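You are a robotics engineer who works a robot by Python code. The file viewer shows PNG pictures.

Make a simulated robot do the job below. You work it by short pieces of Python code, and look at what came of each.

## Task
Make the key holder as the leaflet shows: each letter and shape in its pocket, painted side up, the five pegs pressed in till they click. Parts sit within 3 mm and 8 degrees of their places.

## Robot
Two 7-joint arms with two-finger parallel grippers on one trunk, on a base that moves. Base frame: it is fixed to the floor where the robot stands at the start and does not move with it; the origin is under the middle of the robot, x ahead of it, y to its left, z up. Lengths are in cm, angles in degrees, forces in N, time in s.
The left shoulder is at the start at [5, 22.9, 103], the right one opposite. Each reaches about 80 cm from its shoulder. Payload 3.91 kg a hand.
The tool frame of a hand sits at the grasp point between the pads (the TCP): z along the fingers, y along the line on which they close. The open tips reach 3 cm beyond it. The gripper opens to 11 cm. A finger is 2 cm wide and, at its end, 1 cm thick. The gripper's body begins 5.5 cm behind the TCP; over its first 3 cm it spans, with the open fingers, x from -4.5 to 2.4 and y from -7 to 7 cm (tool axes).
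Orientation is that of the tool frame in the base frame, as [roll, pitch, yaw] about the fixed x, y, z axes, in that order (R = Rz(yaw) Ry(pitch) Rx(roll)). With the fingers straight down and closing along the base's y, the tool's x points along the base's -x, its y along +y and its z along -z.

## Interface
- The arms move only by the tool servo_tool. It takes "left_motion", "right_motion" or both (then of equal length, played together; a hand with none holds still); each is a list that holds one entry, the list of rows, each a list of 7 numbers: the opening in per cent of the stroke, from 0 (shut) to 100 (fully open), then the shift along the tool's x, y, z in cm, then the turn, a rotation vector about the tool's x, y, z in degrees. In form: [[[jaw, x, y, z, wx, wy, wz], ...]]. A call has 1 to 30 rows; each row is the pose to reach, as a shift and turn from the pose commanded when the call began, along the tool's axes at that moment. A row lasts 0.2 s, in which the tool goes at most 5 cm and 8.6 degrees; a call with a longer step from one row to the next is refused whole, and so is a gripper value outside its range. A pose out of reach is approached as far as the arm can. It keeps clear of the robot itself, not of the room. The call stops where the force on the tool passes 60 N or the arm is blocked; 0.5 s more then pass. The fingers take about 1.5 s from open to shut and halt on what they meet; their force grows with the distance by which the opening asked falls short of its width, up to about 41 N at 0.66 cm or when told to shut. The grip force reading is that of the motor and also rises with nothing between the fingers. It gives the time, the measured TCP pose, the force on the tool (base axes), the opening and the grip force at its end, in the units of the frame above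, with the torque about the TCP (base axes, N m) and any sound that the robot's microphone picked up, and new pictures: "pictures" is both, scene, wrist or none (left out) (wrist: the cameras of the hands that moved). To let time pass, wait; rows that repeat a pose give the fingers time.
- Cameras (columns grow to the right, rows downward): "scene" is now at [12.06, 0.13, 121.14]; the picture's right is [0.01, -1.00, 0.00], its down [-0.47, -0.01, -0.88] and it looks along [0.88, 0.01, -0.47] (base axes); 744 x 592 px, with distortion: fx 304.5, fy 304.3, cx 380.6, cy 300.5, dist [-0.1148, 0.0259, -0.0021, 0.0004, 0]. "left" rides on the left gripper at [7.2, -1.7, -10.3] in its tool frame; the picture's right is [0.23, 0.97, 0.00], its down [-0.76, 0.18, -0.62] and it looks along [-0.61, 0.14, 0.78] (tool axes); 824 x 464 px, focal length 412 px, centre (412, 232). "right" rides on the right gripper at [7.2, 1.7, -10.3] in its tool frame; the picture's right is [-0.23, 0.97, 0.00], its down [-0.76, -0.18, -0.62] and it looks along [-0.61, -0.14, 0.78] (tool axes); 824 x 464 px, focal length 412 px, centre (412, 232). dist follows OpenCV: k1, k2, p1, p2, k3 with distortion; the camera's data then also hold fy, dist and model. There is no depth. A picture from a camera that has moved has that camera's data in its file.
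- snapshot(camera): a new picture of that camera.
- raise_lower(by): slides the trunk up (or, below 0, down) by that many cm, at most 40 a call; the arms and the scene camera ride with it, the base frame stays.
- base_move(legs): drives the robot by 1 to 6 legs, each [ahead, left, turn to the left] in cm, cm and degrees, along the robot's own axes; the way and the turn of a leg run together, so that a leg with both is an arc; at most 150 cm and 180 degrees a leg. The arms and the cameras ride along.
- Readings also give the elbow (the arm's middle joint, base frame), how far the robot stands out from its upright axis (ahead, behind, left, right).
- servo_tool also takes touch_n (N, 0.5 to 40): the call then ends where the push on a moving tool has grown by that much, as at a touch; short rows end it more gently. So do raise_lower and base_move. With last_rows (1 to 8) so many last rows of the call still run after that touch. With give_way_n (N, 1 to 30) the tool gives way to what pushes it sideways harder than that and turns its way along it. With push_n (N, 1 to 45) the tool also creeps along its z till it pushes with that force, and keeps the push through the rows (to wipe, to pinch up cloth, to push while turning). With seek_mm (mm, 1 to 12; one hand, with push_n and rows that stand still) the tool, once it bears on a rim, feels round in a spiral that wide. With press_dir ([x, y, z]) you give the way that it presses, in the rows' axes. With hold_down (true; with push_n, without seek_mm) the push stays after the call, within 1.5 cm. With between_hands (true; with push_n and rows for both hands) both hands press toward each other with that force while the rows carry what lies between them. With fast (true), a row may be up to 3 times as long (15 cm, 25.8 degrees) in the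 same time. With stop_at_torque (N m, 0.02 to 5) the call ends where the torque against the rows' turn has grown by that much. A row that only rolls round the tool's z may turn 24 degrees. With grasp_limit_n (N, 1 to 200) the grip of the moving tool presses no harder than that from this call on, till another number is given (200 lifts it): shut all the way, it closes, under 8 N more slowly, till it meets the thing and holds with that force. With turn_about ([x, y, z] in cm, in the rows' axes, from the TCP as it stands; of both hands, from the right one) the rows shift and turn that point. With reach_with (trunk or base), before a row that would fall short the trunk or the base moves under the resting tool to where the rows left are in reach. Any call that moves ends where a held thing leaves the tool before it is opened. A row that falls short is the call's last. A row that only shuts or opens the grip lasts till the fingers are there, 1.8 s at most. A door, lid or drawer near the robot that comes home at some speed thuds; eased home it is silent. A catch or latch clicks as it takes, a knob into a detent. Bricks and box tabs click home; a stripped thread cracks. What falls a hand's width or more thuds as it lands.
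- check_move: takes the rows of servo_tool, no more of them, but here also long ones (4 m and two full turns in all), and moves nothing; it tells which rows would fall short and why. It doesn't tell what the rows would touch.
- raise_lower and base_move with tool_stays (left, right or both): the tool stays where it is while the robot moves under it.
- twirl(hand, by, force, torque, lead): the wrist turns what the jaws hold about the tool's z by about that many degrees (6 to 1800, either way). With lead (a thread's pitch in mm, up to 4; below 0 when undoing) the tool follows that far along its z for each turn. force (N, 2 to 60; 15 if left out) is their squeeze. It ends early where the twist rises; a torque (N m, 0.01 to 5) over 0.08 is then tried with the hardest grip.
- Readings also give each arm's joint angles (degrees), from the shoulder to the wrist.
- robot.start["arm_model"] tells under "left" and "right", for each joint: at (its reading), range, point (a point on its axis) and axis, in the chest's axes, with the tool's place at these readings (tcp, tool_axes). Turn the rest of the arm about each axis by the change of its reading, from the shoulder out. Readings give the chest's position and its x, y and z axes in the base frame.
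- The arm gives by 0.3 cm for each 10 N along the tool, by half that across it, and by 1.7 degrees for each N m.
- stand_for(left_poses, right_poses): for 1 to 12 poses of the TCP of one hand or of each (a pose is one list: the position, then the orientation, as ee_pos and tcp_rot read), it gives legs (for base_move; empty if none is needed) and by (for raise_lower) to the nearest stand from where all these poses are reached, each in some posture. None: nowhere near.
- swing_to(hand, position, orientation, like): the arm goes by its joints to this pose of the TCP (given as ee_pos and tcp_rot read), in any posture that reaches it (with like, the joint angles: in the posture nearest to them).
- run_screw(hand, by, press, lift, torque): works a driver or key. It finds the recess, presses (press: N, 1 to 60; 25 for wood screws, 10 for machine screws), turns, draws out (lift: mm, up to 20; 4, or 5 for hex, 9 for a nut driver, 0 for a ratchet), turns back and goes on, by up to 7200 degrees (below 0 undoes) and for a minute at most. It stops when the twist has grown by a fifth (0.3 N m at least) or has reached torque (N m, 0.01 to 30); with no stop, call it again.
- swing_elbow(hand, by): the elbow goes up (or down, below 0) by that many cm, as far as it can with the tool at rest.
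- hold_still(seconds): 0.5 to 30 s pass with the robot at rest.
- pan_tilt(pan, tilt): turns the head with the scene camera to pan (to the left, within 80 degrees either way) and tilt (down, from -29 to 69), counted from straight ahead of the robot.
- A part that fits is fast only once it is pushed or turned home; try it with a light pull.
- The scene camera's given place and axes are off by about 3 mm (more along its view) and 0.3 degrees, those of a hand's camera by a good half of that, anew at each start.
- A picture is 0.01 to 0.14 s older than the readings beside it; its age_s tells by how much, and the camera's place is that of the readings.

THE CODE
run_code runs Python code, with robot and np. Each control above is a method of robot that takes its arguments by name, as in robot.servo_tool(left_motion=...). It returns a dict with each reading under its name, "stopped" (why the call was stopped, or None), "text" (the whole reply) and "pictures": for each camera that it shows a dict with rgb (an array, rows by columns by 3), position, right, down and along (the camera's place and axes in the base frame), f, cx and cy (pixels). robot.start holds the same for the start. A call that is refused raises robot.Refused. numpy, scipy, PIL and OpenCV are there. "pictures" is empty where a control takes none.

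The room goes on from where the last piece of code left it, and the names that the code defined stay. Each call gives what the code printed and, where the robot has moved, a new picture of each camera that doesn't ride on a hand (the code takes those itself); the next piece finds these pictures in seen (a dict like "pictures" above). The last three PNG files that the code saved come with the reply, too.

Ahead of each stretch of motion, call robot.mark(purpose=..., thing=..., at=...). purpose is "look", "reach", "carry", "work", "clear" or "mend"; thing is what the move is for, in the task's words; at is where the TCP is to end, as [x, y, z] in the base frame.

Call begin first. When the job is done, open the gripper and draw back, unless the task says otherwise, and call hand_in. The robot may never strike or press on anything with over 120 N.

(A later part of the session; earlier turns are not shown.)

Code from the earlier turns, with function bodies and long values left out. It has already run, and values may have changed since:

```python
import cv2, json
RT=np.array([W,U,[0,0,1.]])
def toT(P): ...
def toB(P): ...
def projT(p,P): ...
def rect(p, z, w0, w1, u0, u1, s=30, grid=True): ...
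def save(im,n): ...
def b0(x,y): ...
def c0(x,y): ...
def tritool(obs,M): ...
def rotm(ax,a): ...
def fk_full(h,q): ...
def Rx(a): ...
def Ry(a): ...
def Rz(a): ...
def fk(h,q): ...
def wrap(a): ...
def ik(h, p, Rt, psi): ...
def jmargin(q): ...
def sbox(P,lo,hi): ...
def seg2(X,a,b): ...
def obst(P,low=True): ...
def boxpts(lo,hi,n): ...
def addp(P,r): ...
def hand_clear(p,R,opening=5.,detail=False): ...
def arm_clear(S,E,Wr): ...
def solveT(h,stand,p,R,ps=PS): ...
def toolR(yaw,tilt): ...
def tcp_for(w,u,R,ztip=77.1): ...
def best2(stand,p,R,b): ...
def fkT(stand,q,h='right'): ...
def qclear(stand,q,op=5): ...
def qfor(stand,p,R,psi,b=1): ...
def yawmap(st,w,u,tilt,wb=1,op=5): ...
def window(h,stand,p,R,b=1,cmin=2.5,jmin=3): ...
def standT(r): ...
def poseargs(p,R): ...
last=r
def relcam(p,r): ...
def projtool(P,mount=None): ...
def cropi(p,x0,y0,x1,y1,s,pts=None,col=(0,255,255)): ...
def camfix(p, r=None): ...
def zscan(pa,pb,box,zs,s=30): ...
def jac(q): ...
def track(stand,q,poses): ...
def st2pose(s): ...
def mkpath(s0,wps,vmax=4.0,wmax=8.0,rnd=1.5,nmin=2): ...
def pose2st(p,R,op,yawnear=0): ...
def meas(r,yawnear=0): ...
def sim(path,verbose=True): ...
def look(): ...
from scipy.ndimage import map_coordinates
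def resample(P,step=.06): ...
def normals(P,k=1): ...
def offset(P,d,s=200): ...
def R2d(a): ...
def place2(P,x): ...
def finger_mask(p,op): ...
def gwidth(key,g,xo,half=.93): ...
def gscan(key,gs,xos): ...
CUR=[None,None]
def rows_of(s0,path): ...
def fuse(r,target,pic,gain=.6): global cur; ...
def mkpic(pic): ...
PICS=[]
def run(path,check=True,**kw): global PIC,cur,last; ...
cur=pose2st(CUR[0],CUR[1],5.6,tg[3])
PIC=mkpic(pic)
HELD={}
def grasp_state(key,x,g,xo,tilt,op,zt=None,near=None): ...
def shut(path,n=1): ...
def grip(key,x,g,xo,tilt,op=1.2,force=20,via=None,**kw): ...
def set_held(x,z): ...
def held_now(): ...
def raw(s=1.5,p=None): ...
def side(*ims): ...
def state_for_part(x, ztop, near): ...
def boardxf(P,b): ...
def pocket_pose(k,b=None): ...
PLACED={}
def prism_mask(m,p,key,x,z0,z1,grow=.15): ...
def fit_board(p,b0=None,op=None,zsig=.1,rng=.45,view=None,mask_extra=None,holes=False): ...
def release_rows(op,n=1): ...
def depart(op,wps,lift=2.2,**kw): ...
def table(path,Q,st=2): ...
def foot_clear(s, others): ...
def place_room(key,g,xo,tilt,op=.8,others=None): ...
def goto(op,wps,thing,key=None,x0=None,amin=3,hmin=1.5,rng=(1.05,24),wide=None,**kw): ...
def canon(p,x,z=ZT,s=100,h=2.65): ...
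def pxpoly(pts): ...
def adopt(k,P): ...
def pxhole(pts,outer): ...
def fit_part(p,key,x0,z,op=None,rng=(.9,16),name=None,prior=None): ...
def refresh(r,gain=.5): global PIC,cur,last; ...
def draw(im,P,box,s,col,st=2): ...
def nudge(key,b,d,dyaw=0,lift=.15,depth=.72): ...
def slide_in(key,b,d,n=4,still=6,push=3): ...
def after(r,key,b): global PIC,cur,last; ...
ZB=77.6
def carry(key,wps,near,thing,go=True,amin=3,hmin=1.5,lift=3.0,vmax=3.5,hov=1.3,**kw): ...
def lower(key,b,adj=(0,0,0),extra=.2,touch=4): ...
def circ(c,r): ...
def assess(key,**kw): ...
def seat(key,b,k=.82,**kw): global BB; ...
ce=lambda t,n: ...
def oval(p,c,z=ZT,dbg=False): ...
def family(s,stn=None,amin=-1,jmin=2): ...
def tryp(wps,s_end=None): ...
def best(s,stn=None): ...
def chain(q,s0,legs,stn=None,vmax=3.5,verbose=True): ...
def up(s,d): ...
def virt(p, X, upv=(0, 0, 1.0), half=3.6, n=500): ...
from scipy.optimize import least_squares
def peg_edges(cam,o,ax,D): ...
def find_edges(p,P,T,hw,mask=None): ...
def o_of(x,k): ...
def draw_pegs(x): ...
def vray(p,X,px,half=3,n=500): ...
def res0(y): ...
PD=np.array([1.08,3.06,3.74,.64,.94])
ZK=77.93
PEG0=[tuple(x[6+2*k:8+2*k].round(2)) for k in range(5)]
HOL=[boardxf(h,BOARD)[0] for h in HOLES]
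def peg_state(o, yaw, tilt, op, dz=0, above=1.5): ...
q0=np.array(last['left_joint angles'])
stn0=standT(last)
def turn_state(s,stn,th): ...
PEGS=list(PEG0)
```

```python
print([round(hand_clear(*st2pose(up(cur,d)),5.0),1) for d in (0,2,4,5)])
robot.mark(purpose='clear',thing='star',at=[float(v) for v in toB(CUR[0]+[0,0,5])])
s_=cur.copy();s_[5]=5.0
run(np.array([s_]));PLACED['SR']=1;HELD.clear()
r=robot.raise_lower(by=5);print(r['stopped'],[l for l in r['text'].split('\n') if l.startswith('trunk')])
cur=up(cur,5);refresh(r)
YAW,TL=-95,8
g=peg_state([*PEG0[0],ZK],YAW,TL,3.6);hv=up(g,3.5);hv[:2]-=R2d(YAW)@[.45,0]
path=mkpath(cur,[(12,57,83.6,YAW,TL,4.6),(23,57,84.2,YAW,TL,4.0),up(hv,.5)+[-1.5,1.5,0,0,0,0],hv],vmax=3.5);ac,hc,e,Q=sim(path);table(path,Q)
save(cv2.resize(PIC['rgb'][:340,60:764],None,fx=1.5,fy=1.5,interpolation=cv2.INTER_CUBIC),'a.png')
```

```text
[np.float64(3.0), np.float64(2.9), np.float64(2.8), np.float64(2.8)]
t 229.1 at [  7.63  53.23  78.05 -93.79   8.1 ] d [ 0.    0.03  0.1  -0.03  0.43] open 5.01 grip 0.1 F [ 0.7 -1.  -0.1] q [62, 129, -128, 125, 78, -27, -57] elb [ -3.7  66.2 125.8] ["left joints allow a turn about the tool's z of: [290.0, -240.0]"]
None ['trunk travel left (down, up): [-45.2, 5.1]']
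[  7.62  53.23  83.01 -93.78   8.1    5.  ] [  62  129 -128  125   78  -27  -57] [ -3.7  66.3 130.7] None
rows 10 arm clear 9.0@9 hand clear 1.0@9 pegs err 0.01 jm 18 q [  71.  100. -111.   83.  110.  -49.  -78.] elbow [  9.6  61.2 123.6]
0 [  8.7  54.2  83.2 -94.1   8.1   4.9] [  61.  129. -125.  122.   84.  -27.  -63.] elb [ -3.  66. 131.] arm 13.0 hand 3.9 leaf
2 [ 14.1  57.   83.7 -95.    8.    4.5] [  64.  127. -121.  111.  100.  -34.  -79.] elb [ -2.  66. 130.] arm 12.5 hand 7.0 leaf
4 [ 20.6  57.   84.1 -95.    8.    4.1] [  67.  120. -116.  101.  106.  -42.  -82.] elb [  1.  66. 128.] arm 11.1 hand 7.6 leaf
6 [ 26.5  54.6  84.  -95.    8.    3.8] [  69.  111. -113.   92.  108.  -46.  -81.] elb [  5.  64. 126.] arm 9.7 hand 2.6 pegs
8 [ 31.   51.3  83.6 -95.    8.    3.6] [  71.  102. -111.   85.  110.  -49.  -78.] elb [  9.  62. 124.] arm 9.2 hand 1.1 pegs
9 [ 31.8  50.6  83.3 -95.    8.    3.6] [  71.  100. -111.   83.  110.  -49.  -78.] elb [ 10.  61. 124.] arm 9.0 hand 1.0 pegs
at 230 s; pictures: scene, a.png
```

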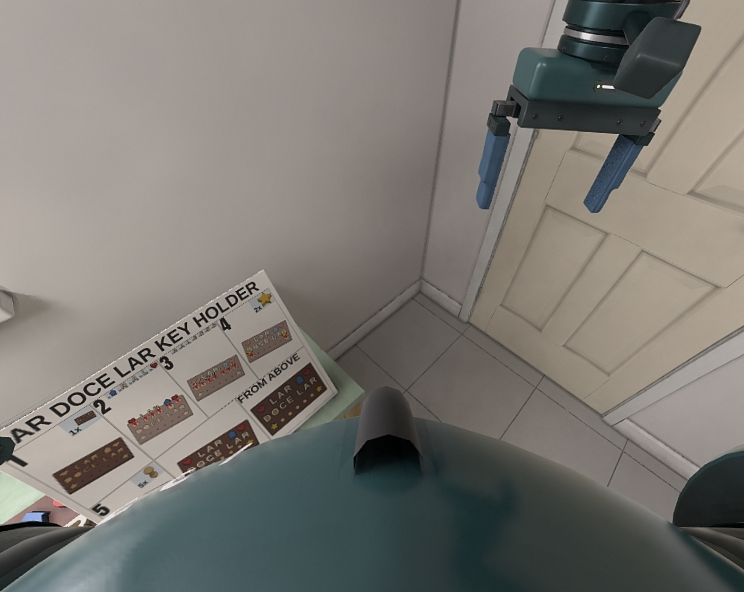

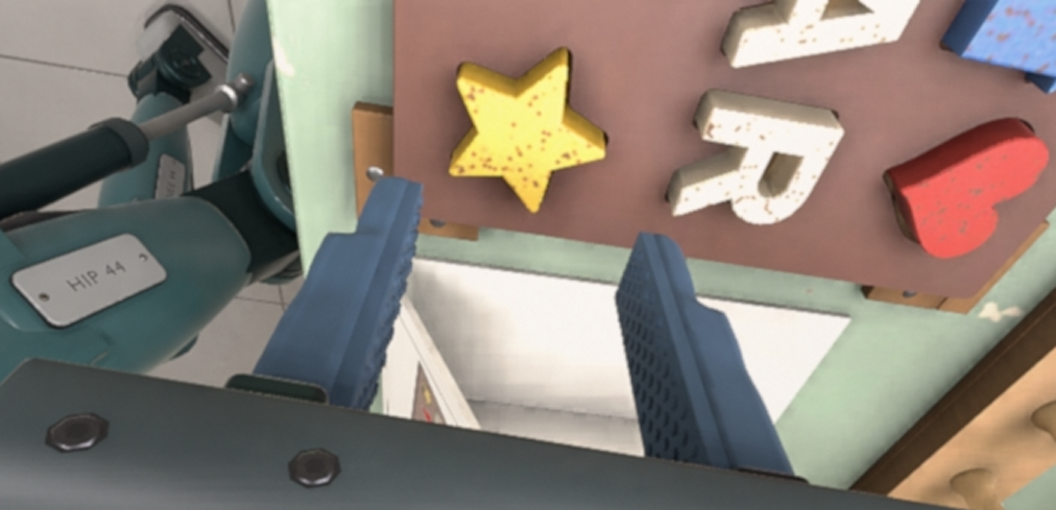

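```python
def axis_of(t): a=np.array([np.radians(t[0]),np.radians(t[1]),1.]);return a/np.linalg.norm(a)
def fit_peg(p,o0,t0=(0,0),sig=(1,1,.1,1.5,1.5),hws=(9,6,4,3,2.5),op=None,D=None,pivot=0.):
    D=PD if D is None else D;cam=toT(p['position']);m=finger_mask(p,last['left_grip_width'] if op is None else op);m=cv2.dilate(m,np.ones((3,3),np.uint8))
    c0=np.array(o0)+axis_of(t0)*pivot;y0=np.r_[c0,t0];y=y0.copy();O=lambda y:y[:3]-axis_of(y[3:])*pivot
    for hw in hws:
        P,T,K=peg_edges(cam,O(y),axis_of(y[3:]),D);q,n,ok,gm=find_edges(p,P,T,hw,m);ok&=K>=0
        def res(y):
            P,_,_=peg_edges(cam,O(y),axis_of(y[3:]),D);d=((projT(p,P)-q)*n).sum(1);return np.r_[np.sign(d)*np.sqrt(np.log1p((d/1.)**2))*ok*np.sqrt(gm/10),(y-y0)/np.array(sig)]
        y=least_squares(res,y).x
    P,T,K=peg_edges(cam,O(y),axis_of(y[3:]),D);d=((projT(p,P)-q)*n).sum(1)
    print('peg base',O(y).round(2),'lean',y[3:].round(1),'head',(O(y)+3.4*axis_of(y[3:])).round(2),'used %d/%d mad %.2f px'%(ok.sum(),len(ok),np.median(abs(d[ok]))),[round(float(np.median(d[ok&(K==k)])),1) for k in range(3) if (ok&(K==k)).any()])
    im,f=virt(p,O(y)+[0,0,1.2],half=3.2,n=510)
    for a,o_ in zip(f(P),ok): cv2.circle(im,tuple(np.round(a).astype(int).tolist()),1,(0,255,255) if o_ else (255,0,255),-1)
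    return O(y),y[3:],im
robot.mark(purpose='reach',thing='peg',at=[float(v) for v in toB(st2pose(g)[0])])
run(path)
o,t,im=fit_peg(PIC,[*PEG0[0],ZK])
save(side(cv2.resize(PIC['rgb'][:340,60:764],None,fx=1.5,fy=1.5,interpolation=cv2.INTER_CUBIC),im),'a.png')
```

```text
t 232.9 at [ 31.82  50.48  83.32 -95.22   7.71] d [ 0.02 -0.12 -0.03 -0.22 -0.29] open 3.6 grip 0.1 F [0.3 0.  0. ] q [69, 100, -109, 83, 110, -49, -78] elb [ 10.   61.5 123.6] ["left joints allow a turn about the tool's z of: [90.0, -250.0]"]
peg base [31.87 50.33 77.82] lean [ 0.1 -0.4] head [31.88 50.31 81.22] used 79/79 mad 0.22 px [-0.0, 0.0, 0.3]
at 233 s; pictures: scene, a.png
```

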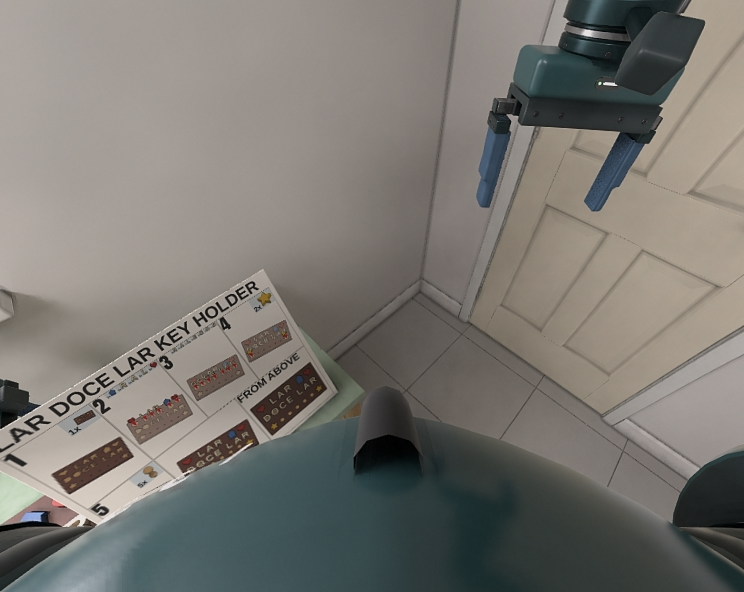

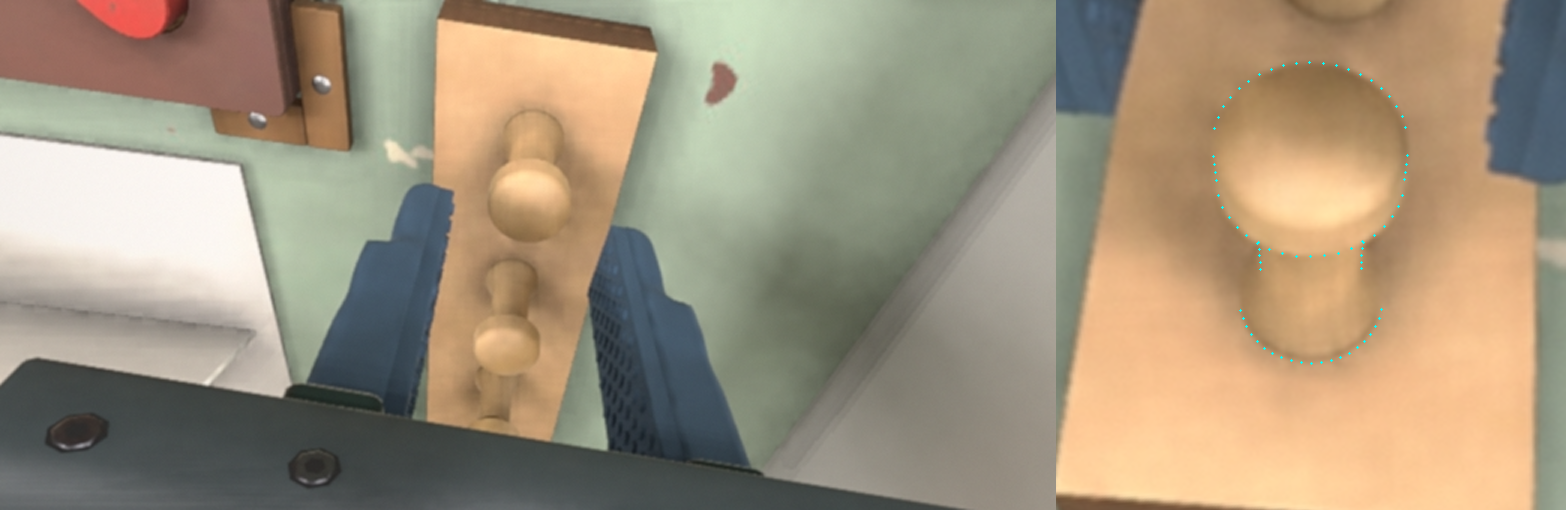

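```python
def Tcur(): T=np.eye(4);T[:3,:3]=CUR[1];T[:3,3]=CUR[0];return T
def peg_set(o,t):
    PG['o']=CUR[1].T@(np.array(o)-CUR[0]);PG['a']=CUR[1].T@axis_of(t)
def peg_now():
    a=CUR[1]@PG['a'];return CUR[0]+CUR[1]@PG['o'],np.degrees(a[:2]/a[2])
PG={}
def pegpic(im): save(side(cv2.resize(PIC['rgb'][:340,60:764],None,fx=1.5,fy=1.5,interpolation=cv2.INTER_CUBIC),im),'a.png')
def grip_peg(k,o,op=3.5):
    global PEGS
    PEGS=PEG0[k+1:]
    g=peg_state([o[0],o[1],(o[2]+ZK)/2],YAW,TL,op);v=up(g,2.2);v[:2]-=R2d(YAW)@[.3,0]
    path=mkpath(cur,[v,g],vmax=1.6,rnd=.3);ac,hc,e,_=sim(path);assert ac>1 and hc>.4 and e<.2
    run(shut(path),grasp_limit_n=40)
    c=CUR[0]+1.5*CUR[1][:,2]
    o2,t,im=fit_peg(PIC,[o[0],o[1],o[2]],hws=(6,4,3,2.5));peg_set(o2,t);print('head in tool',(PG['o']+3.4*PG['a']).round(2),'axis',PG['a'].round(3));pegpic(im)
grip_peg(0,o)
```

```text
rows 4 arm clear 7.5@3 hand clear 3.1@3 pegs err 0.01 jm 33 q [  67.   95. -114.   79.  115.  -43.  -81.] elbow [ 11.5  59.5 122.5]
t 235.0 at [ 31.95  50.04  79.83 -94.84   7.94] d [ 0.16 -0.14  0.07  0.16 -0.06] open 2.03 grip 40.6 F [-0.7  0.1 -0.1] q [66, 95, -113, 80, 115, -43, -80] elb [ 11.6  59.4 122.9] ["left joints allow a turn about the tool's z of: [90.0, -250.0]"]
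peg base [32.01 50.33 77.75] lean [-0.  -0.4] head [32.01 50.31 81.15] used 54/79 mad 0.28 px [0.1, 0.1, 0.2]
head in tool [0.09 0.04 1.66] axis [-0.145  0.004 -0.989]
at 235 s; pictures: scene, a.png
```

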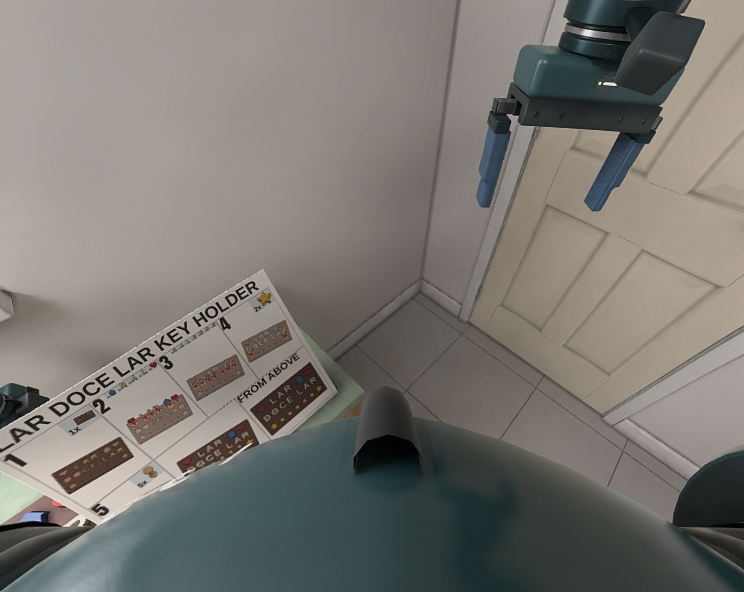

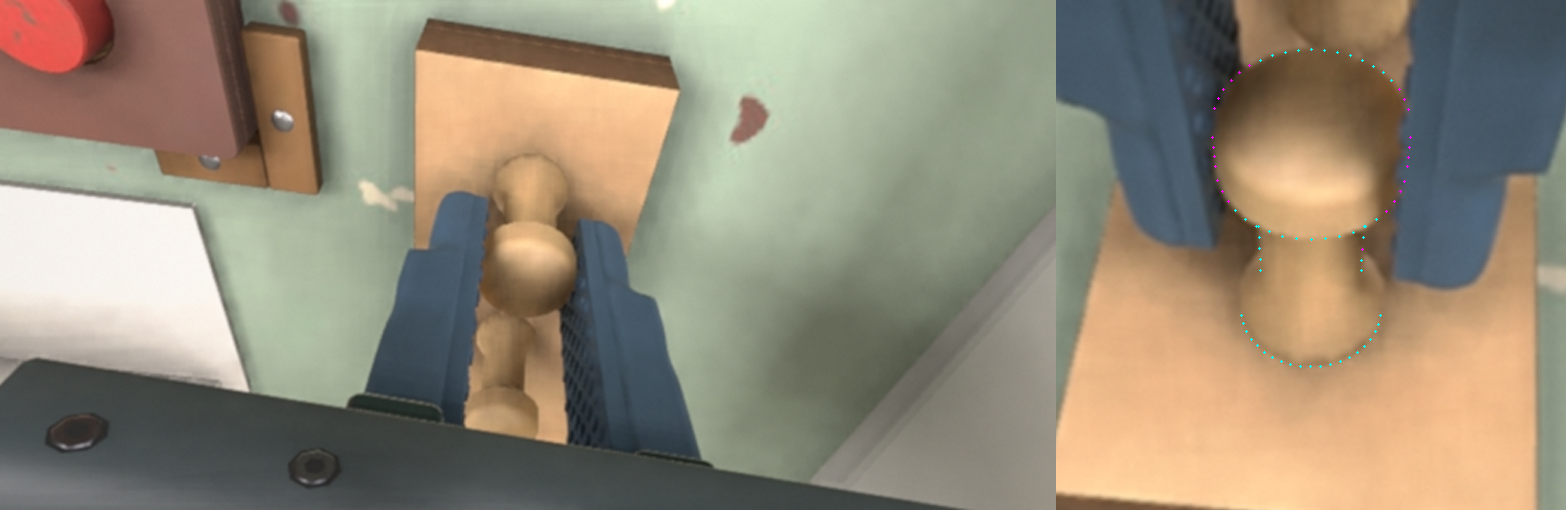

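```python
pl=peg_state([*HOL[0],ZB],YAW,TL,0)
robot.mark(purpose='carry',thing='peg',at=[float(v) for v in toB(st2pose(pl)[0])])
cur[5]=0
path=np.array([up(cur,d) for d in (.4,.9,1.4,1.9,2.4,2.9)])
r=run(path,touch_n=8)
o,t=peg_now();o2,t2,im=fit_peg(PIC,o,t,hws=(4,3,2.5));print(o.round(2),t.round(1));pegpic(virt(PIC,o+[0,0,.3],half=3.2,n=510)[0])
```

```text
t 236.6 at [ 32.    50.07  82.78 -94.82   7.97] d [0.06 0.05 0.09 0.02 0.02] open 2.03 grip 41.0 F [-0.3 -0.9 -0.2] q [67, 99, -109, 83, 111, -48, -77] elb [ 10.1  60.8 123.6] ["left joints allow a turn about the tool's z of: [90.0, -250.0]"]
peg base [32.04 50.32 80.65] lean [-0.  -0.4] head [32.04 50.3  84.05] used 55/79 mad 0.24 px [0.1, 0.1, -0.0]
[32.06 50.36 80.7 ] [-0.1 -0.4]
at 237 s; pictures: scene, a.png
```

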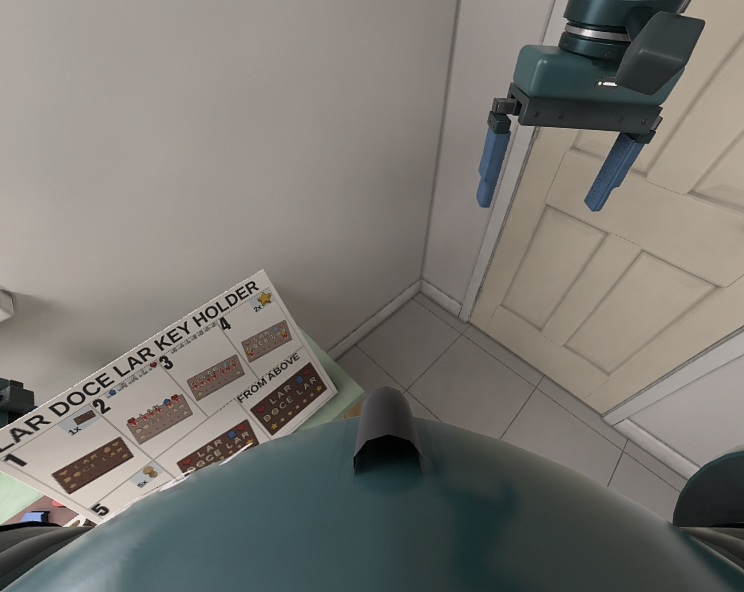

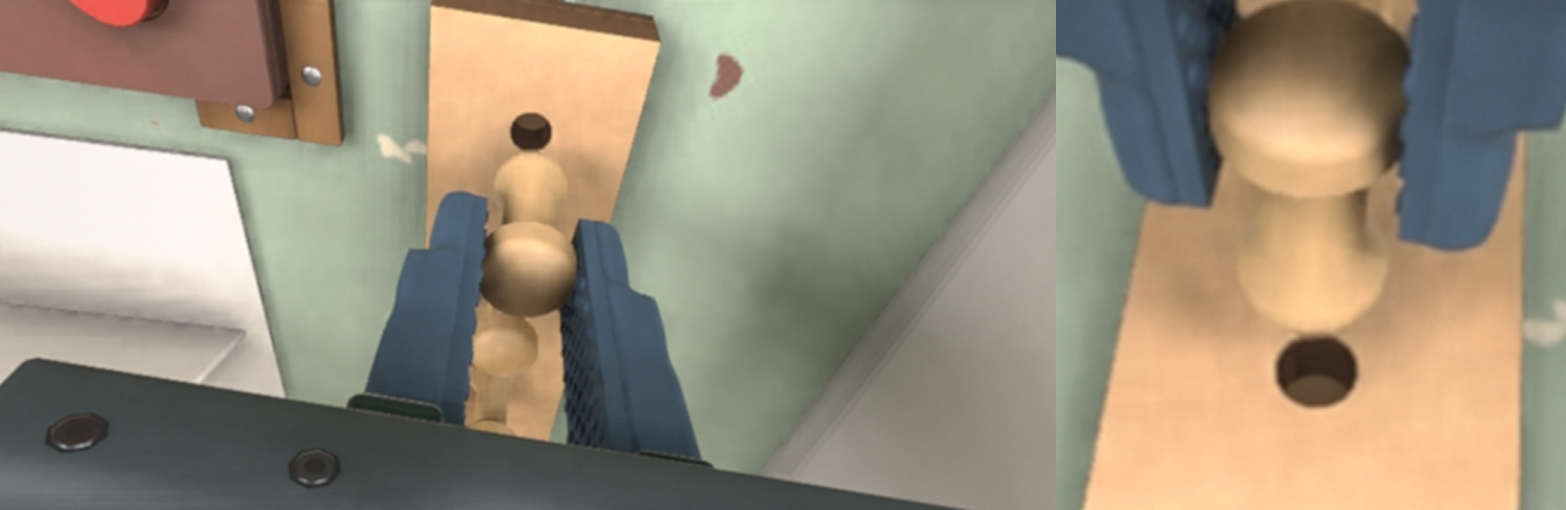

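```python
def fit_hole(p,c0,z,r0=.55,hws=(6,4,3),mask=None,rsig=.05,verbose=True):
    a=np.radians(np.arange(0,360,9));U=np.c_[np.cos(a),np.sin(a)];T=np.c_[-U[:,1],U[:,0],0*a];y=np.r_[c0,r0]
    PP=lambda y:np.c_[y[:2]+y[2]*U,np.full(len(a),z)]
    img=cv2.GaussianBlur(p['rgb'].astype(np.float32),(0,0),.6)
    for hw in hws:
        q=projT(p,PP(y));t=projT(p,PP(y)+.01*T)-q;t/=np.linalg.norm(t,axis=1)[:,None];n=np.c_[-t[:,1],t[:,0]];n*=np.sign(((q-q.mean(0))*n).sum(1))[:,None]
        ts=np.arange(-hw,hw+.01,.2);G=q[:,None]+ts[None,:,None]*n[:,None];I=sum(map_coordinates(img[...,c],[G[...,1],G[...,0]],order=1,mode='nearest') for c in range(3))/3
        g=np.gradient(I,axis=1)*5;i=g.argmax(1);gm=g.max(1);ok=(gm>3)&(i>0)&(i<len(ts)-1)
        if mask is not None: ok&=map_coordinates(mask,[q[:,1],q[:,0]],order=0,cval=1)==0
        if ok.sum()<8: return None
        qq=q+ts[i][:,None]*n
        f=lambda y:np.r_[((projT(p,PP(y))-qq)*n).sum(1)*ok,(y[2]-r0)/rsig]
        y=least_squares(f,y,loss='cauchy',f_scale=.5).x
    if verbose: print('hole',y.round(3),'used',ok.sum(),'mad %.2f'%np.median(abs(f(y)[:-1][ok])))
    return y,PP(y),ok
for z in (77.7,77.8,77.9): yh,Ph,okh=fit_hole(PIC,[32.0,50.3],z)
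print('peg now',peg_now(),o2)
im=rect(PIC,77.8,30.5,33.5,48.3,51.8,s=150)
ims=[im]
# board holes seen from close by earlier
for i in (-3,-6,-10):
    p=PICS[i][0];print(toT(p['position']).round(1))
for i,(p,r) in enumerate(PICS):
    c=toT(p['position'])
    for k,h in enumerate(HOL):
        q=projT(p,[[*h,ZB]])[0];d=np.linalg.norm(c-[*h,ZB])
        if d<14.5 and 20<q[0]<800 and 15<q[1]<220 and (np.r_[h,ZB]-c)@(RT@p['along'])>0: print(i,k,q.round(),'d %.1f'%d);ims.append(rect(p,ZB,h[0]-1.5,h[0]+1.5,h[1]-1.2,h[1]+1.2,s=150))
save(np.hstack(ims[:4]),'a.png')
```

```text
hole [31.979 50.288  0.602] used 40 mad 0.18
hole [31.973 50.34   0.597] used 40 mad 0.19
hole [31.968 50.391  0.594] used 40 mad 0.20
peg now (array([32.055, 50.36 , 80.698]), array([-0.059, -0.356])) [32.04  50.318 80.649]
[31.1 59.3 95.3]
[ 6.7 62.2 91.5]
[ 6.  93.8 90.7]
at 237 s; pictures: a.png
```

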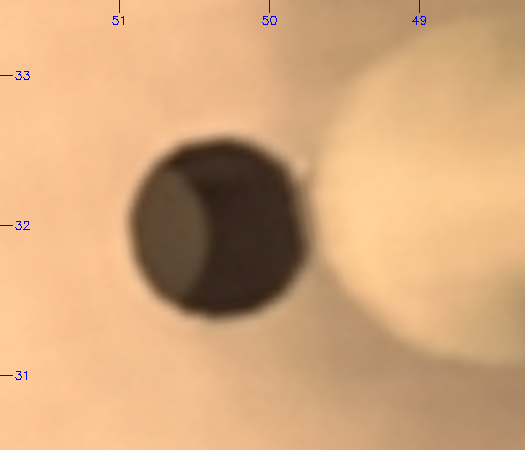

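```python
peg_set((o+o2)/2,t2)
def state_for_peg(o,yaw=None):
    # tool state with the peg upright and its collar base at o
    a=PG['a'];tl=np.degrees(np.arctan2(-a[0],-a[2]));R=toolR(YAW if yaw is None else yaw,tl);p=np.array(o)-R@PG['o'];return pose2st(p,R,0,YAW)
def peg_mask(p):
    o,t=peg_now();ax=axis_of(t);m=finger_mask(p,last['left_grip_width']);a=np.radians(np.arange(0,360,20));U=np.c_[np.cos(a),np.sin(a),0*a]
    for rings in (((.98,0),(.7,1.),(.5,-1.15)),((1.15,3.),(1.15,3.9),(.7,1.))):
        P=np.vstack([o+ax*z+r*U for r,z in rings]);cv2.fillConvexPoly(m,cv2.convexHull(np.round(projT(p,P)).astype(np.int32)),1)
    return m
def aim(k,c0=None):
    o,t=peg_now();o2,t2,im=fit_peg(PIC,o,t,hws=(4,3,2.5),sig=(1,1,.05,1.5,1.5));print('moved in hand',(o2-o).round(2),(t2-t).round(1));peg_set(o2,t2)
    m=peg_mask(PIC);res={};big=cv2.resize(PIC['rgb'][:340,60:764],None,fx=1.5,fy=1.5,interpolation=cv2.INTER_CUBIC)
    for j in range(k,min(5,k+3)):
        f=fit_hole(PIC,HOL[j] if c0 is None else HOL[j]+c0-HOL[k],ZB,mask=m,verbose=False)
        if f is None: continue
        res[j]=f[0][:2]-HOL[j];print(' hole',j,f[0].round(2),'off',res[j].round(2),'used',f[2].sum())
        if j==k: hk=f
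    im,fv=virt(PIC,[*HOL[k],ZB+1.2],half=2.4,n=510)
    for a,o_ in zip(fv(hk[1]),hk[2]): cv2.circle(im,tuple(np.round(a).astype(int).tolist()),1,(0,255,255) if o_ else (255,0,255),-1)
    P,_,_=peg_edges(toT(PIC['position']),o2,axis_of(t2),PD)
    for a in fv(P): cv2.circle(im,tuple(np.round(a).astype(int).tolist()),1,(0,0,255),-1)
    save(side(big,im),'a.png');c=hk[0][:2];print('to go',(c-o2[:2]).round(2),'collar above board %.2f'%(o2[2]-ZB));return c
def carry_peg(k,wps,lift=None,go=True):
    h=state_for_peg([*HOL[k],ZB+2.9]);cur[5]=0;W_=[] if lift is None else [up(cur,lift)]
    W_+=[np.r_[w,h[3:]] for w in wps];pre=up(h,.7);pre2=up(h,1.5);pre2[:2]+=(W_[-1][:2]-h[:2])/np.linalg.norm(W_[-1][:2]-h[:2])*1.2
    path=np.vstack([mkpath(cur,W_+[pre2,pre],vmax=3.5),(pre+h)/2,h])
    if lift is not None: path=np.vstack([up(cur,.5),up(cur,1.3),mkpath(up(cur,1.3),W_+[pre2,pre],vmax=3.5),(pre+h)/2,h])
    ac,hc,e,Q=sim(path)
    if not go or not(ac>2 and hc>1.5 and e<.2 and len(path)<=30): table(path,Q);print('NOT RUN');return None
    robot.mark(purpose='carry',thing='peg',at=[float(v) for v in toB(st2pose(state_for_peg([*HOL[k],ZB]))[0])])
    run(path);return aim(k)
print(state_for_peg([*HOL[0],ZB+2.9]))
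c=carry_peg(0,[(29,54,84.6),(18,66,84.6)])
```

```text
[  7.077  78.375  82.612 -95.      8.349   0.   ]
rows 15 arm clear 9.1@0 hand clear 4.2@0 pegs err 0.00 jm 7 q [  84.  140. -133.   73.  122.  -53. -133.] elbow [-10.7  67.6 124. ]
t 239.9 at [  6.94  78.4   82.65 -94.93   8.39] d [-0.22  0.05  0.07  0.07  0.04] open 2.03 grip 41.5 F [-0.2  0.7 -0.3] q [86, 141, -132, 73, 118, -55, -132] elb [-11.   67.7 123.6] ["left joints allow a turn about the tool's z of: [40.0, -320.0]"]
peg base [ 6.97 78.68 80.54] lean [ 0.6 -0.3] head [ 7.01 78.66 83.94] used 54/79 mad 0.24 px [0.2, 0.0, -0.0]
moved in hand [-0.    0.02  0.  ] [ 0.1 -0.3]
 hole 0 [ 7.11 78.55  0.57] off [-0.01 -0.08] used 32
 hole 2 [ 7.13 68.6   0.53] off [-0.   -0.04] used 40
to go [ 0.14 -0.12] collar above board 2.94
at 240 s; pictures: scene, a.png
```

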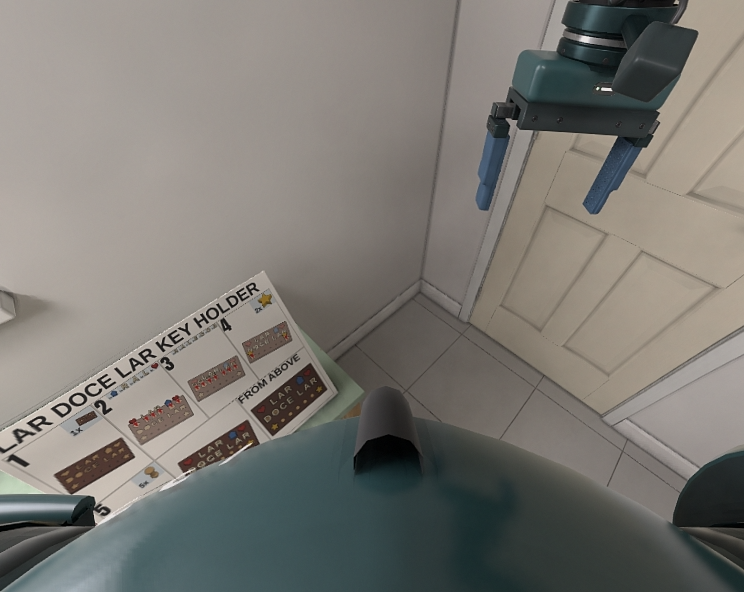

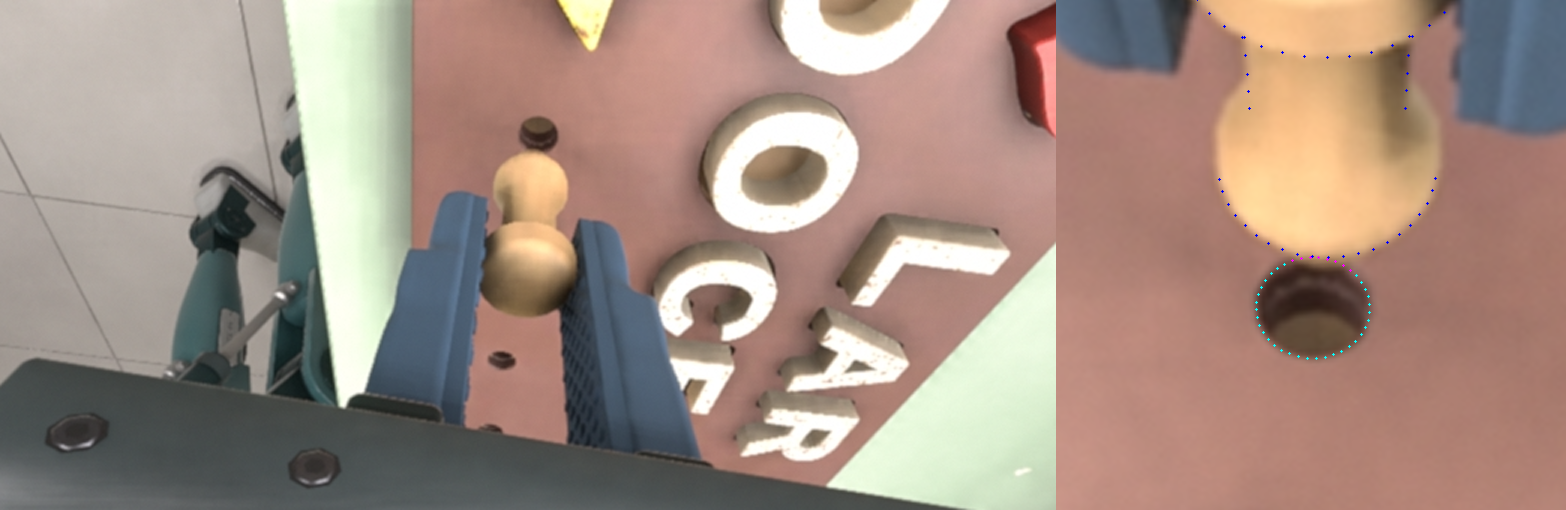

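```python
def sounds(r): return [l for l in r['text'].split('\n') if not l.startswith(('clock','left_','right_','trunk','robot x','stands out','chest','head pan','left joints'))]
def peg_report(k,save_=True):
    o,t=peg_now();o2,t2,im=fit_peg(PIC,o,t,hws=(5,4,3,2.5),sig=(1,1,.3,3,3));print('moved in hand',(o2-o).round(2),(t2-t).round(1),'| collar above board %.2f'%(o[2]-ZB),'off hole',(o2[:2]-HOL[k]).round(2))
    if save_: pegpic(im)
    return o2,t2
def lower_peg(k,c,kk=.85,touch=5):
    o,t=peg_now();c=o[:2]+(c-o[:2])-np.clip((1-kk)*(c-o[:2]),-.05,.05)
    a=state_for_peg([*c,ZB+1.55]);e=state_for_peg([*c,ZB-.15]);cur[5]=0;n=6
    path=np.vstack([cur+(a-cur)*(i+1)/3 for i in range(3)]+[a+(e-a)*(i+1)/n for i in range(n)])
    r=run(path,touch_n=touch);peg_report(k);return r
r=lower_peg(0,c)
```

```text
STOPPED: stopped in row 9 (left hand): the force on the tool changed by as much as was asked; the commanded pose now lies on the row's line, as far along as the tool got
t 242.2 at [  7.01  78.43  80.15 -95.02   8.69] d [-0.04  0.12  0.59 -0.02  0.02] open 2.03 grip 41.0 F [-0.7 -0.7 -1.1] q [91, 140, -136, 69, 117, -54, -133] elb [-10.9  67.6 121.2] ["left joints allow a turn about the tool's z of: [40.0, -310.0]", "stopped in row 9 (left hand): the force on the tool changed by as much as was asked; the commanded pose now lies on the row's line, as far along as the tool got"]
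peg base [ 7.03 78.64 78.11] lean [0.5 2. ] head [ 7.06 78.75 81.51] used 55/79 mad 0.23 px [0.0, -0.0, -0.0]
moved in hand [-0.03 -0.06  0.07] [0.2 2. ] | collar above board 0.44 off hole [-0.09  0.01]
at 242 s; pictures: scene, a.png
```

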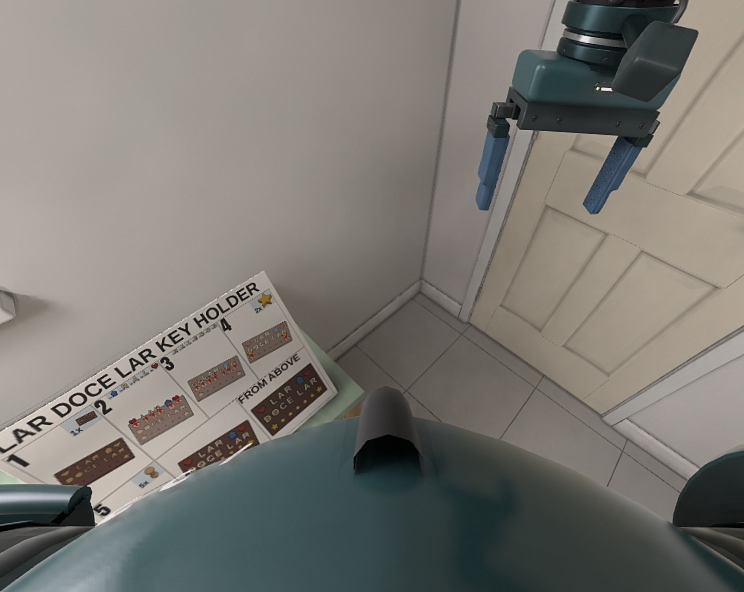

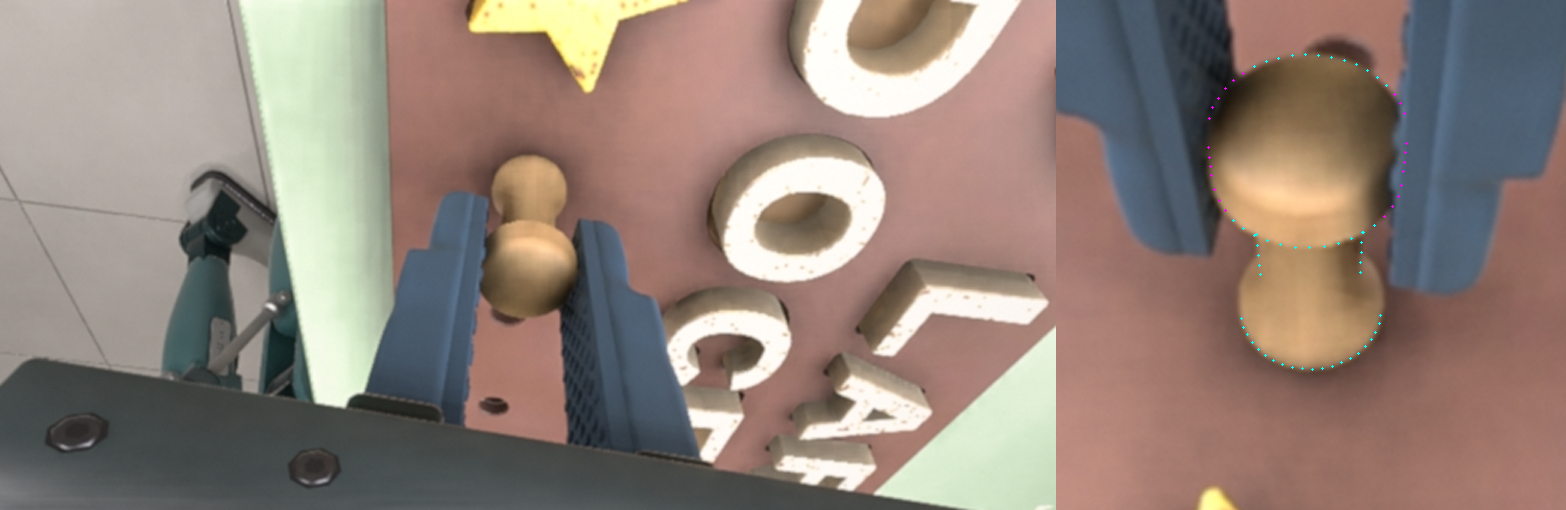

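```python
def press_peg(k,d=(0,0),push=28,n=7):
    global last,cur,PIC
    s=cur.copy();s[5]=0;path=np.array([s+np.r_[np.array(d)*min(1,(i+1)/2),0,0,0,0] for i in range(n)])
    rows=rows_of(cur,path);pd=[float(v) for v in CUR[1].T@[0,0,-1.]]
    robot.mark(purpose='work',thing='peg',at=[float(v) for v in toB(st2pose(state_for_peg([*HOL[k],ZB]))[0])])
    r=robot.servo_tool(left_motion=[rows],push_n=push,press_dir=pd);after(r,None,None);peg_report(k);return r
r=press_peg(0,(0.03,-.12))
print(r['text'])
```

```text
['heard: snap'] None [  7.08  78.3   79.66 -94.89   8.53   0.  ] [-2.9 -1.4 27.8] 2.03
peg base [ 7.07 78.49 77.59] lean [1.2 1.2] head [ 7.14 78.56 80.98] used 55/79 mad 0.23 px [-0.0, -0.0, 0.1]
moved in hand [-0.06 -0.08  0.04] [1.1 1.3] | collar above board -0.05 off hole [-0.05 -0.14]
clock: 243.7
left_ee_pos: [98.79, 75.69, 82.54]
left_tcp_rot: [179.8, 8.5, 38.1]
left_ft_force: [-3.0, 1.1, 27.8]
left_mean force: [-2.4, 0.86, 21.6]
left_torque: [0.04, 0.03, 0.01]
left_grip_width: 2.03
left_grasp_force: 40.6
left_joint angles: [93.1, 139.8, -136.7, 67.5, 116.4, -54.0, -133.6]
left_elbow: [78.32, 81.17, 120.25]
right_ee_pos: [16.11, 27.18, 123.49]
right_tcp_rot: [179.8, -0.1, 88.3]
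right_ft_force: [0.1, -0.3, -0.5]
right_mean force: [-0.14, -0.35, 0.03]
right_torque: [0.0, -0.01, -0.01]
right_grip_width: 11.01
right_grasp_force: 0.1
right_joint angles: [-27.7, 146.4, 49.0, 108.2, -42.9, 80.3, -128.7]
right_elbow: [-5.29, 47.66, 146.19]
left joints allow a turn about the tool's z of: [40.0, -310.0]
trunk travel left (down, up): [-45.3, 5.0]
robot x, y, heading: [33.86, 64.78, -91.6]
stands out: [43.1, 29.5, 72.3, 46.3]
chest position: [33.7, 64.91, 123.25]
chest axes: [[-0.0309, -0.9995, -0.0005], [0.9995, -0.0309, 0.0031], [-0.0031, -0.0004, 1.0]]
head pan, tilt: [-0.1, 50.1]
heard: snap
at 244 s; pictures: scene, a.png
```

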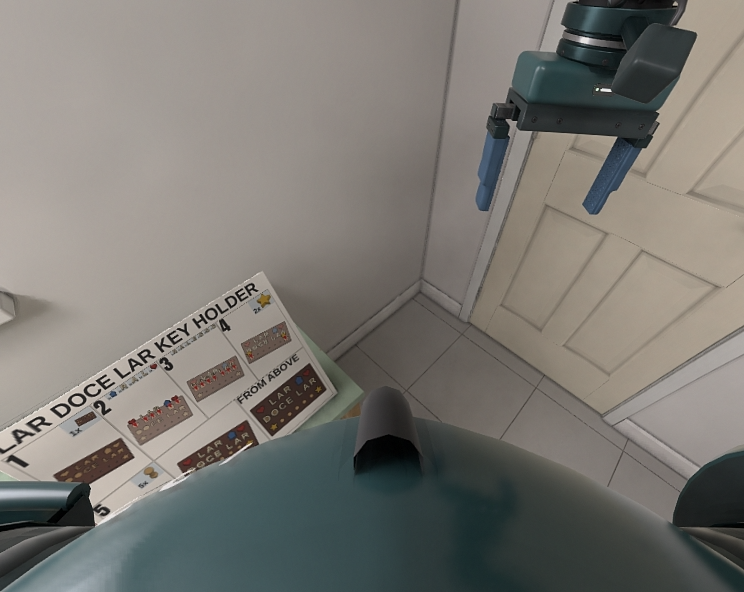

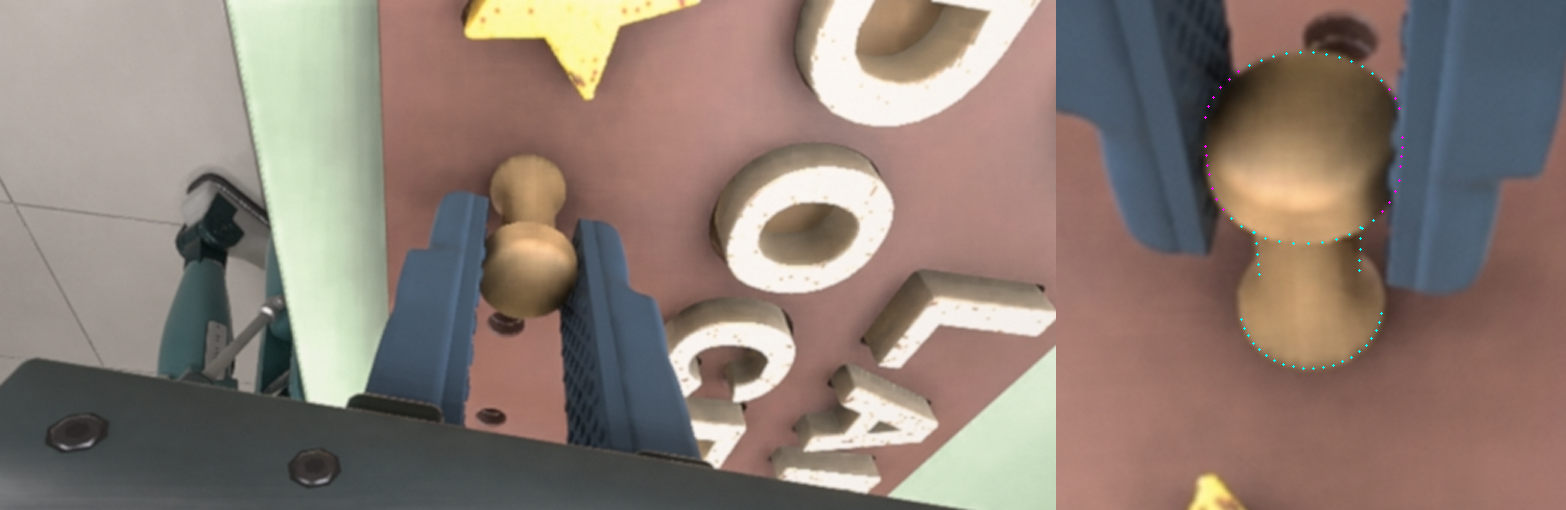

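```python
def pull_peg(k,f=3,n=5):
    z0=CUR[0][2];s=cur.copy();s[5]=0;rows=[[0,0,0,0,0,0,0]]*n;pd=[float(v) for v in CUR[1].T@[0,0,1.]]
    r=robot.servo_tool(left_motion=[rows],push_n=f,press_dir=pd);after(r,None,None);print('rose by %.2f'%(CUR[0][2]-z0),'mean',r.get('left_mean force'));peg_report(k);return r
r=pull_peg(0)
```

```text
[] None [  7.17  78.29  79.72 -94.95   8.72   0.  ] [-0.1  0.4 -6.9] 2.03
rose by 0.05 mean [-0.72, 1.26, 1.65]
peg base [ 7.15 78.51 77.65] lean [1.3 1. ] head [ 7.23 78.57 81.05] used 55/79 mad 0.23 px [-0.0, -0.0, 0.1]
moved in hand [-0.05 -0.05  0.04] [1.1 1. ] | collar above board 0.00 off hole [ 0.03 -0.12]
at 245 s; pictures: scene, a.png
```

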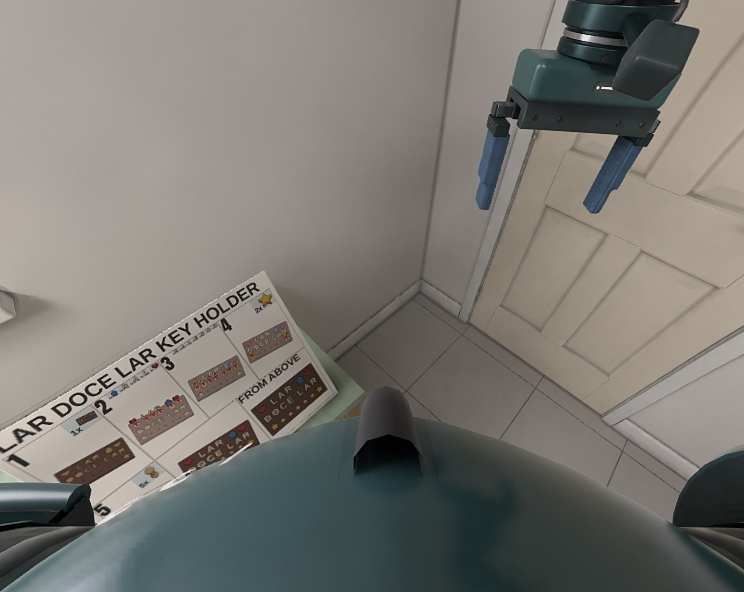

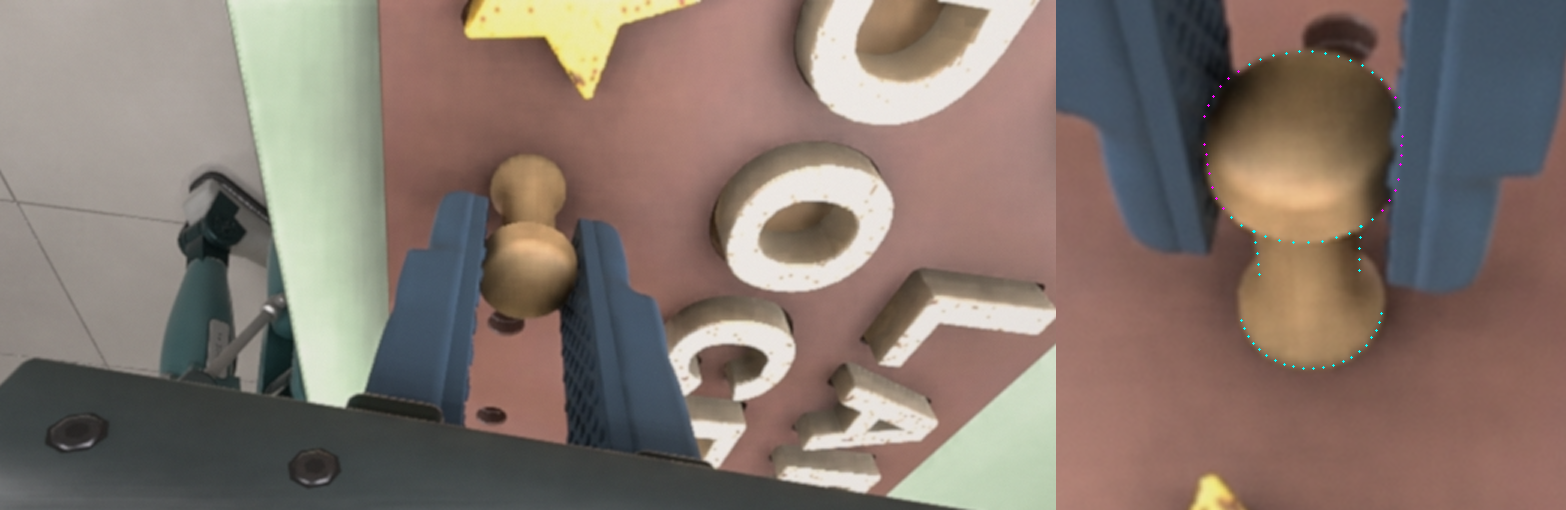

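```python
INB=[0]
def peg_gap(s,pegs):
    p,R=st2pose(s);op=max(s[5],2.0)
    F=np.vstack([boxpts([-1,sg*op/2,-5],[1,sg*(op/2+1.3),3],[5,3,17]) for sg in(1,-1)]);P=p+F@R.T;out=9
    for c in pegs:
        dr=np.linalg.norm(P[:,:2]-c[:2],axis=1)-1.08;dz=P[:,2]-(c[2]+4.0);out=min(out,np.hypot(np.maximum(dr,0),np.maximum(dz,0)).min())
    return out
def goto_peg(k,mids,go=True):
    global PEGS
    PEGS=PEG0[k+1:]
    o0=np.array([PEG0[k][0]+.1,PEG0[k][1]+.02,77.85])
    g=peg_state(o0,YAW,TL,3.6);hv=up(g,3.5);hv[:2]-=R2d(YAW)@[.45,0]
    s=cur.copy();s[5]=3.6;u1=up(s,4.0)
    path=np.vstack([s,mkpath(s,[u1]+[np.r_[m,YAW,TL,3.6] for m in mids]+[up(hv,.6)+[-.8,1.8,0,0,0,0],hv],vmax=3.5,rnd=1.1)]);ac,hc,e,Q=sim(path)
    dense=np.vstack([path[i]+(path[i+1]-path[i])*f for i in range(len(path)-1) for f in (0,.33,.67)])
    pg_=min(peg_gap(x,[np.r_[HOL[j],ZB] for j in INB]+[np.r_[PEG0[j],ZK] for j in range(k,5)]) for x in dense);print('gap to pegs %.2f'%pg_)
    if not go or not(ac>2.5 and hc>1.2 and e<.2 and pg_>.5 and len(path)<=30): table(path,Q);print('NOT RUN');return None
    robot.mark(purpose='reach',thing='peg',at=[float(v) for v in toB(st2pose(g)[0])])
    run(path);o,t,im=fit_peg(PIC,o0);pegpic(im);print('arm clear %.1f'%qclear(standT(last),np.array(last['left_joint angles']))[0]);return o
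o=goto_peg(1,[(17,68,84.5),(28,54,84.5)])
```

```text
rows 16 arm clear 7.0@15 hand clear 3.7@15 pegs err 0.02 jm 6 q [  73.   96. -111.   88.  103.  -49.  -66.] elbow [ 11.3  60.1 123.1]
gap to pegs 0.49
0 [  7.2  78.3  79.7 -95.    8.7   3.6] [  92.  140. -136.   69.  116.  -54. -133.] elb [-11.  68. 121.] arm 21.2 hand 28.0 leaf
2 [  8.   77.4  83.7 -95.    8.7   3.6] [  84.  141. -130.   76.  117.  -55. -129.] elb [-11.  68. 124.] arm 25.1 hand 27.0 leaf
4 [ 12.7  72.5  84.2 -95.    8.3   3.6] [  80.  136. -127.   84.  115.  -51. -117.] elb [ -8.  68. 126.] arm 25.1 hand 22.4 leaf
6 [ 17.3  67.6  84.5 -95.    8.    3.6] [  77.  129. -124.   89.  113.  -49. -106.] elb [ -5.  67. 126.] arm 20.2 hand 17.8 leaf
8 [ 21.4  62.4  84.5 -95.    8.    3.6] [  74.  122. -120.   92.  111.  -47.  -95.] elb [ -1.  67. 126.] arm 15.4 hand 13.0 leaf
10 [ 25.6  57.1  84.5 -95.    8.    3.6] [  73.  114. -115.   91.  108.  -48.  -85.] elb [  3.  65. 126.] arm 11.5 hand 8.8 leaf
12 [ 29.2  51.4  84.3 -95.    8.    3.6] [  73.  106. -112.   90.  106.  -49.  -75.] elb [  7.  63. 125.] arm 8.7 hand 7.0 leaf
14 [ 31.5  46.1  83.6 -95.    8.    3.6] [  73.   98. -111.   89.  103.  -49.  -67.] elb [ 11.  61. 123.] arm 7.2 hand 4.7 pegs
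15 [ 31.9  45.1  83.3 -95.    8.    3.6] [  73.   96. -111.   88.  103.  -49.  -66.] elb [ 11.  60. 123.] arm 7.0 hand 3.7 pegs
NOT RUN
at 245 s; pictures: none, as the robot has not moved
```

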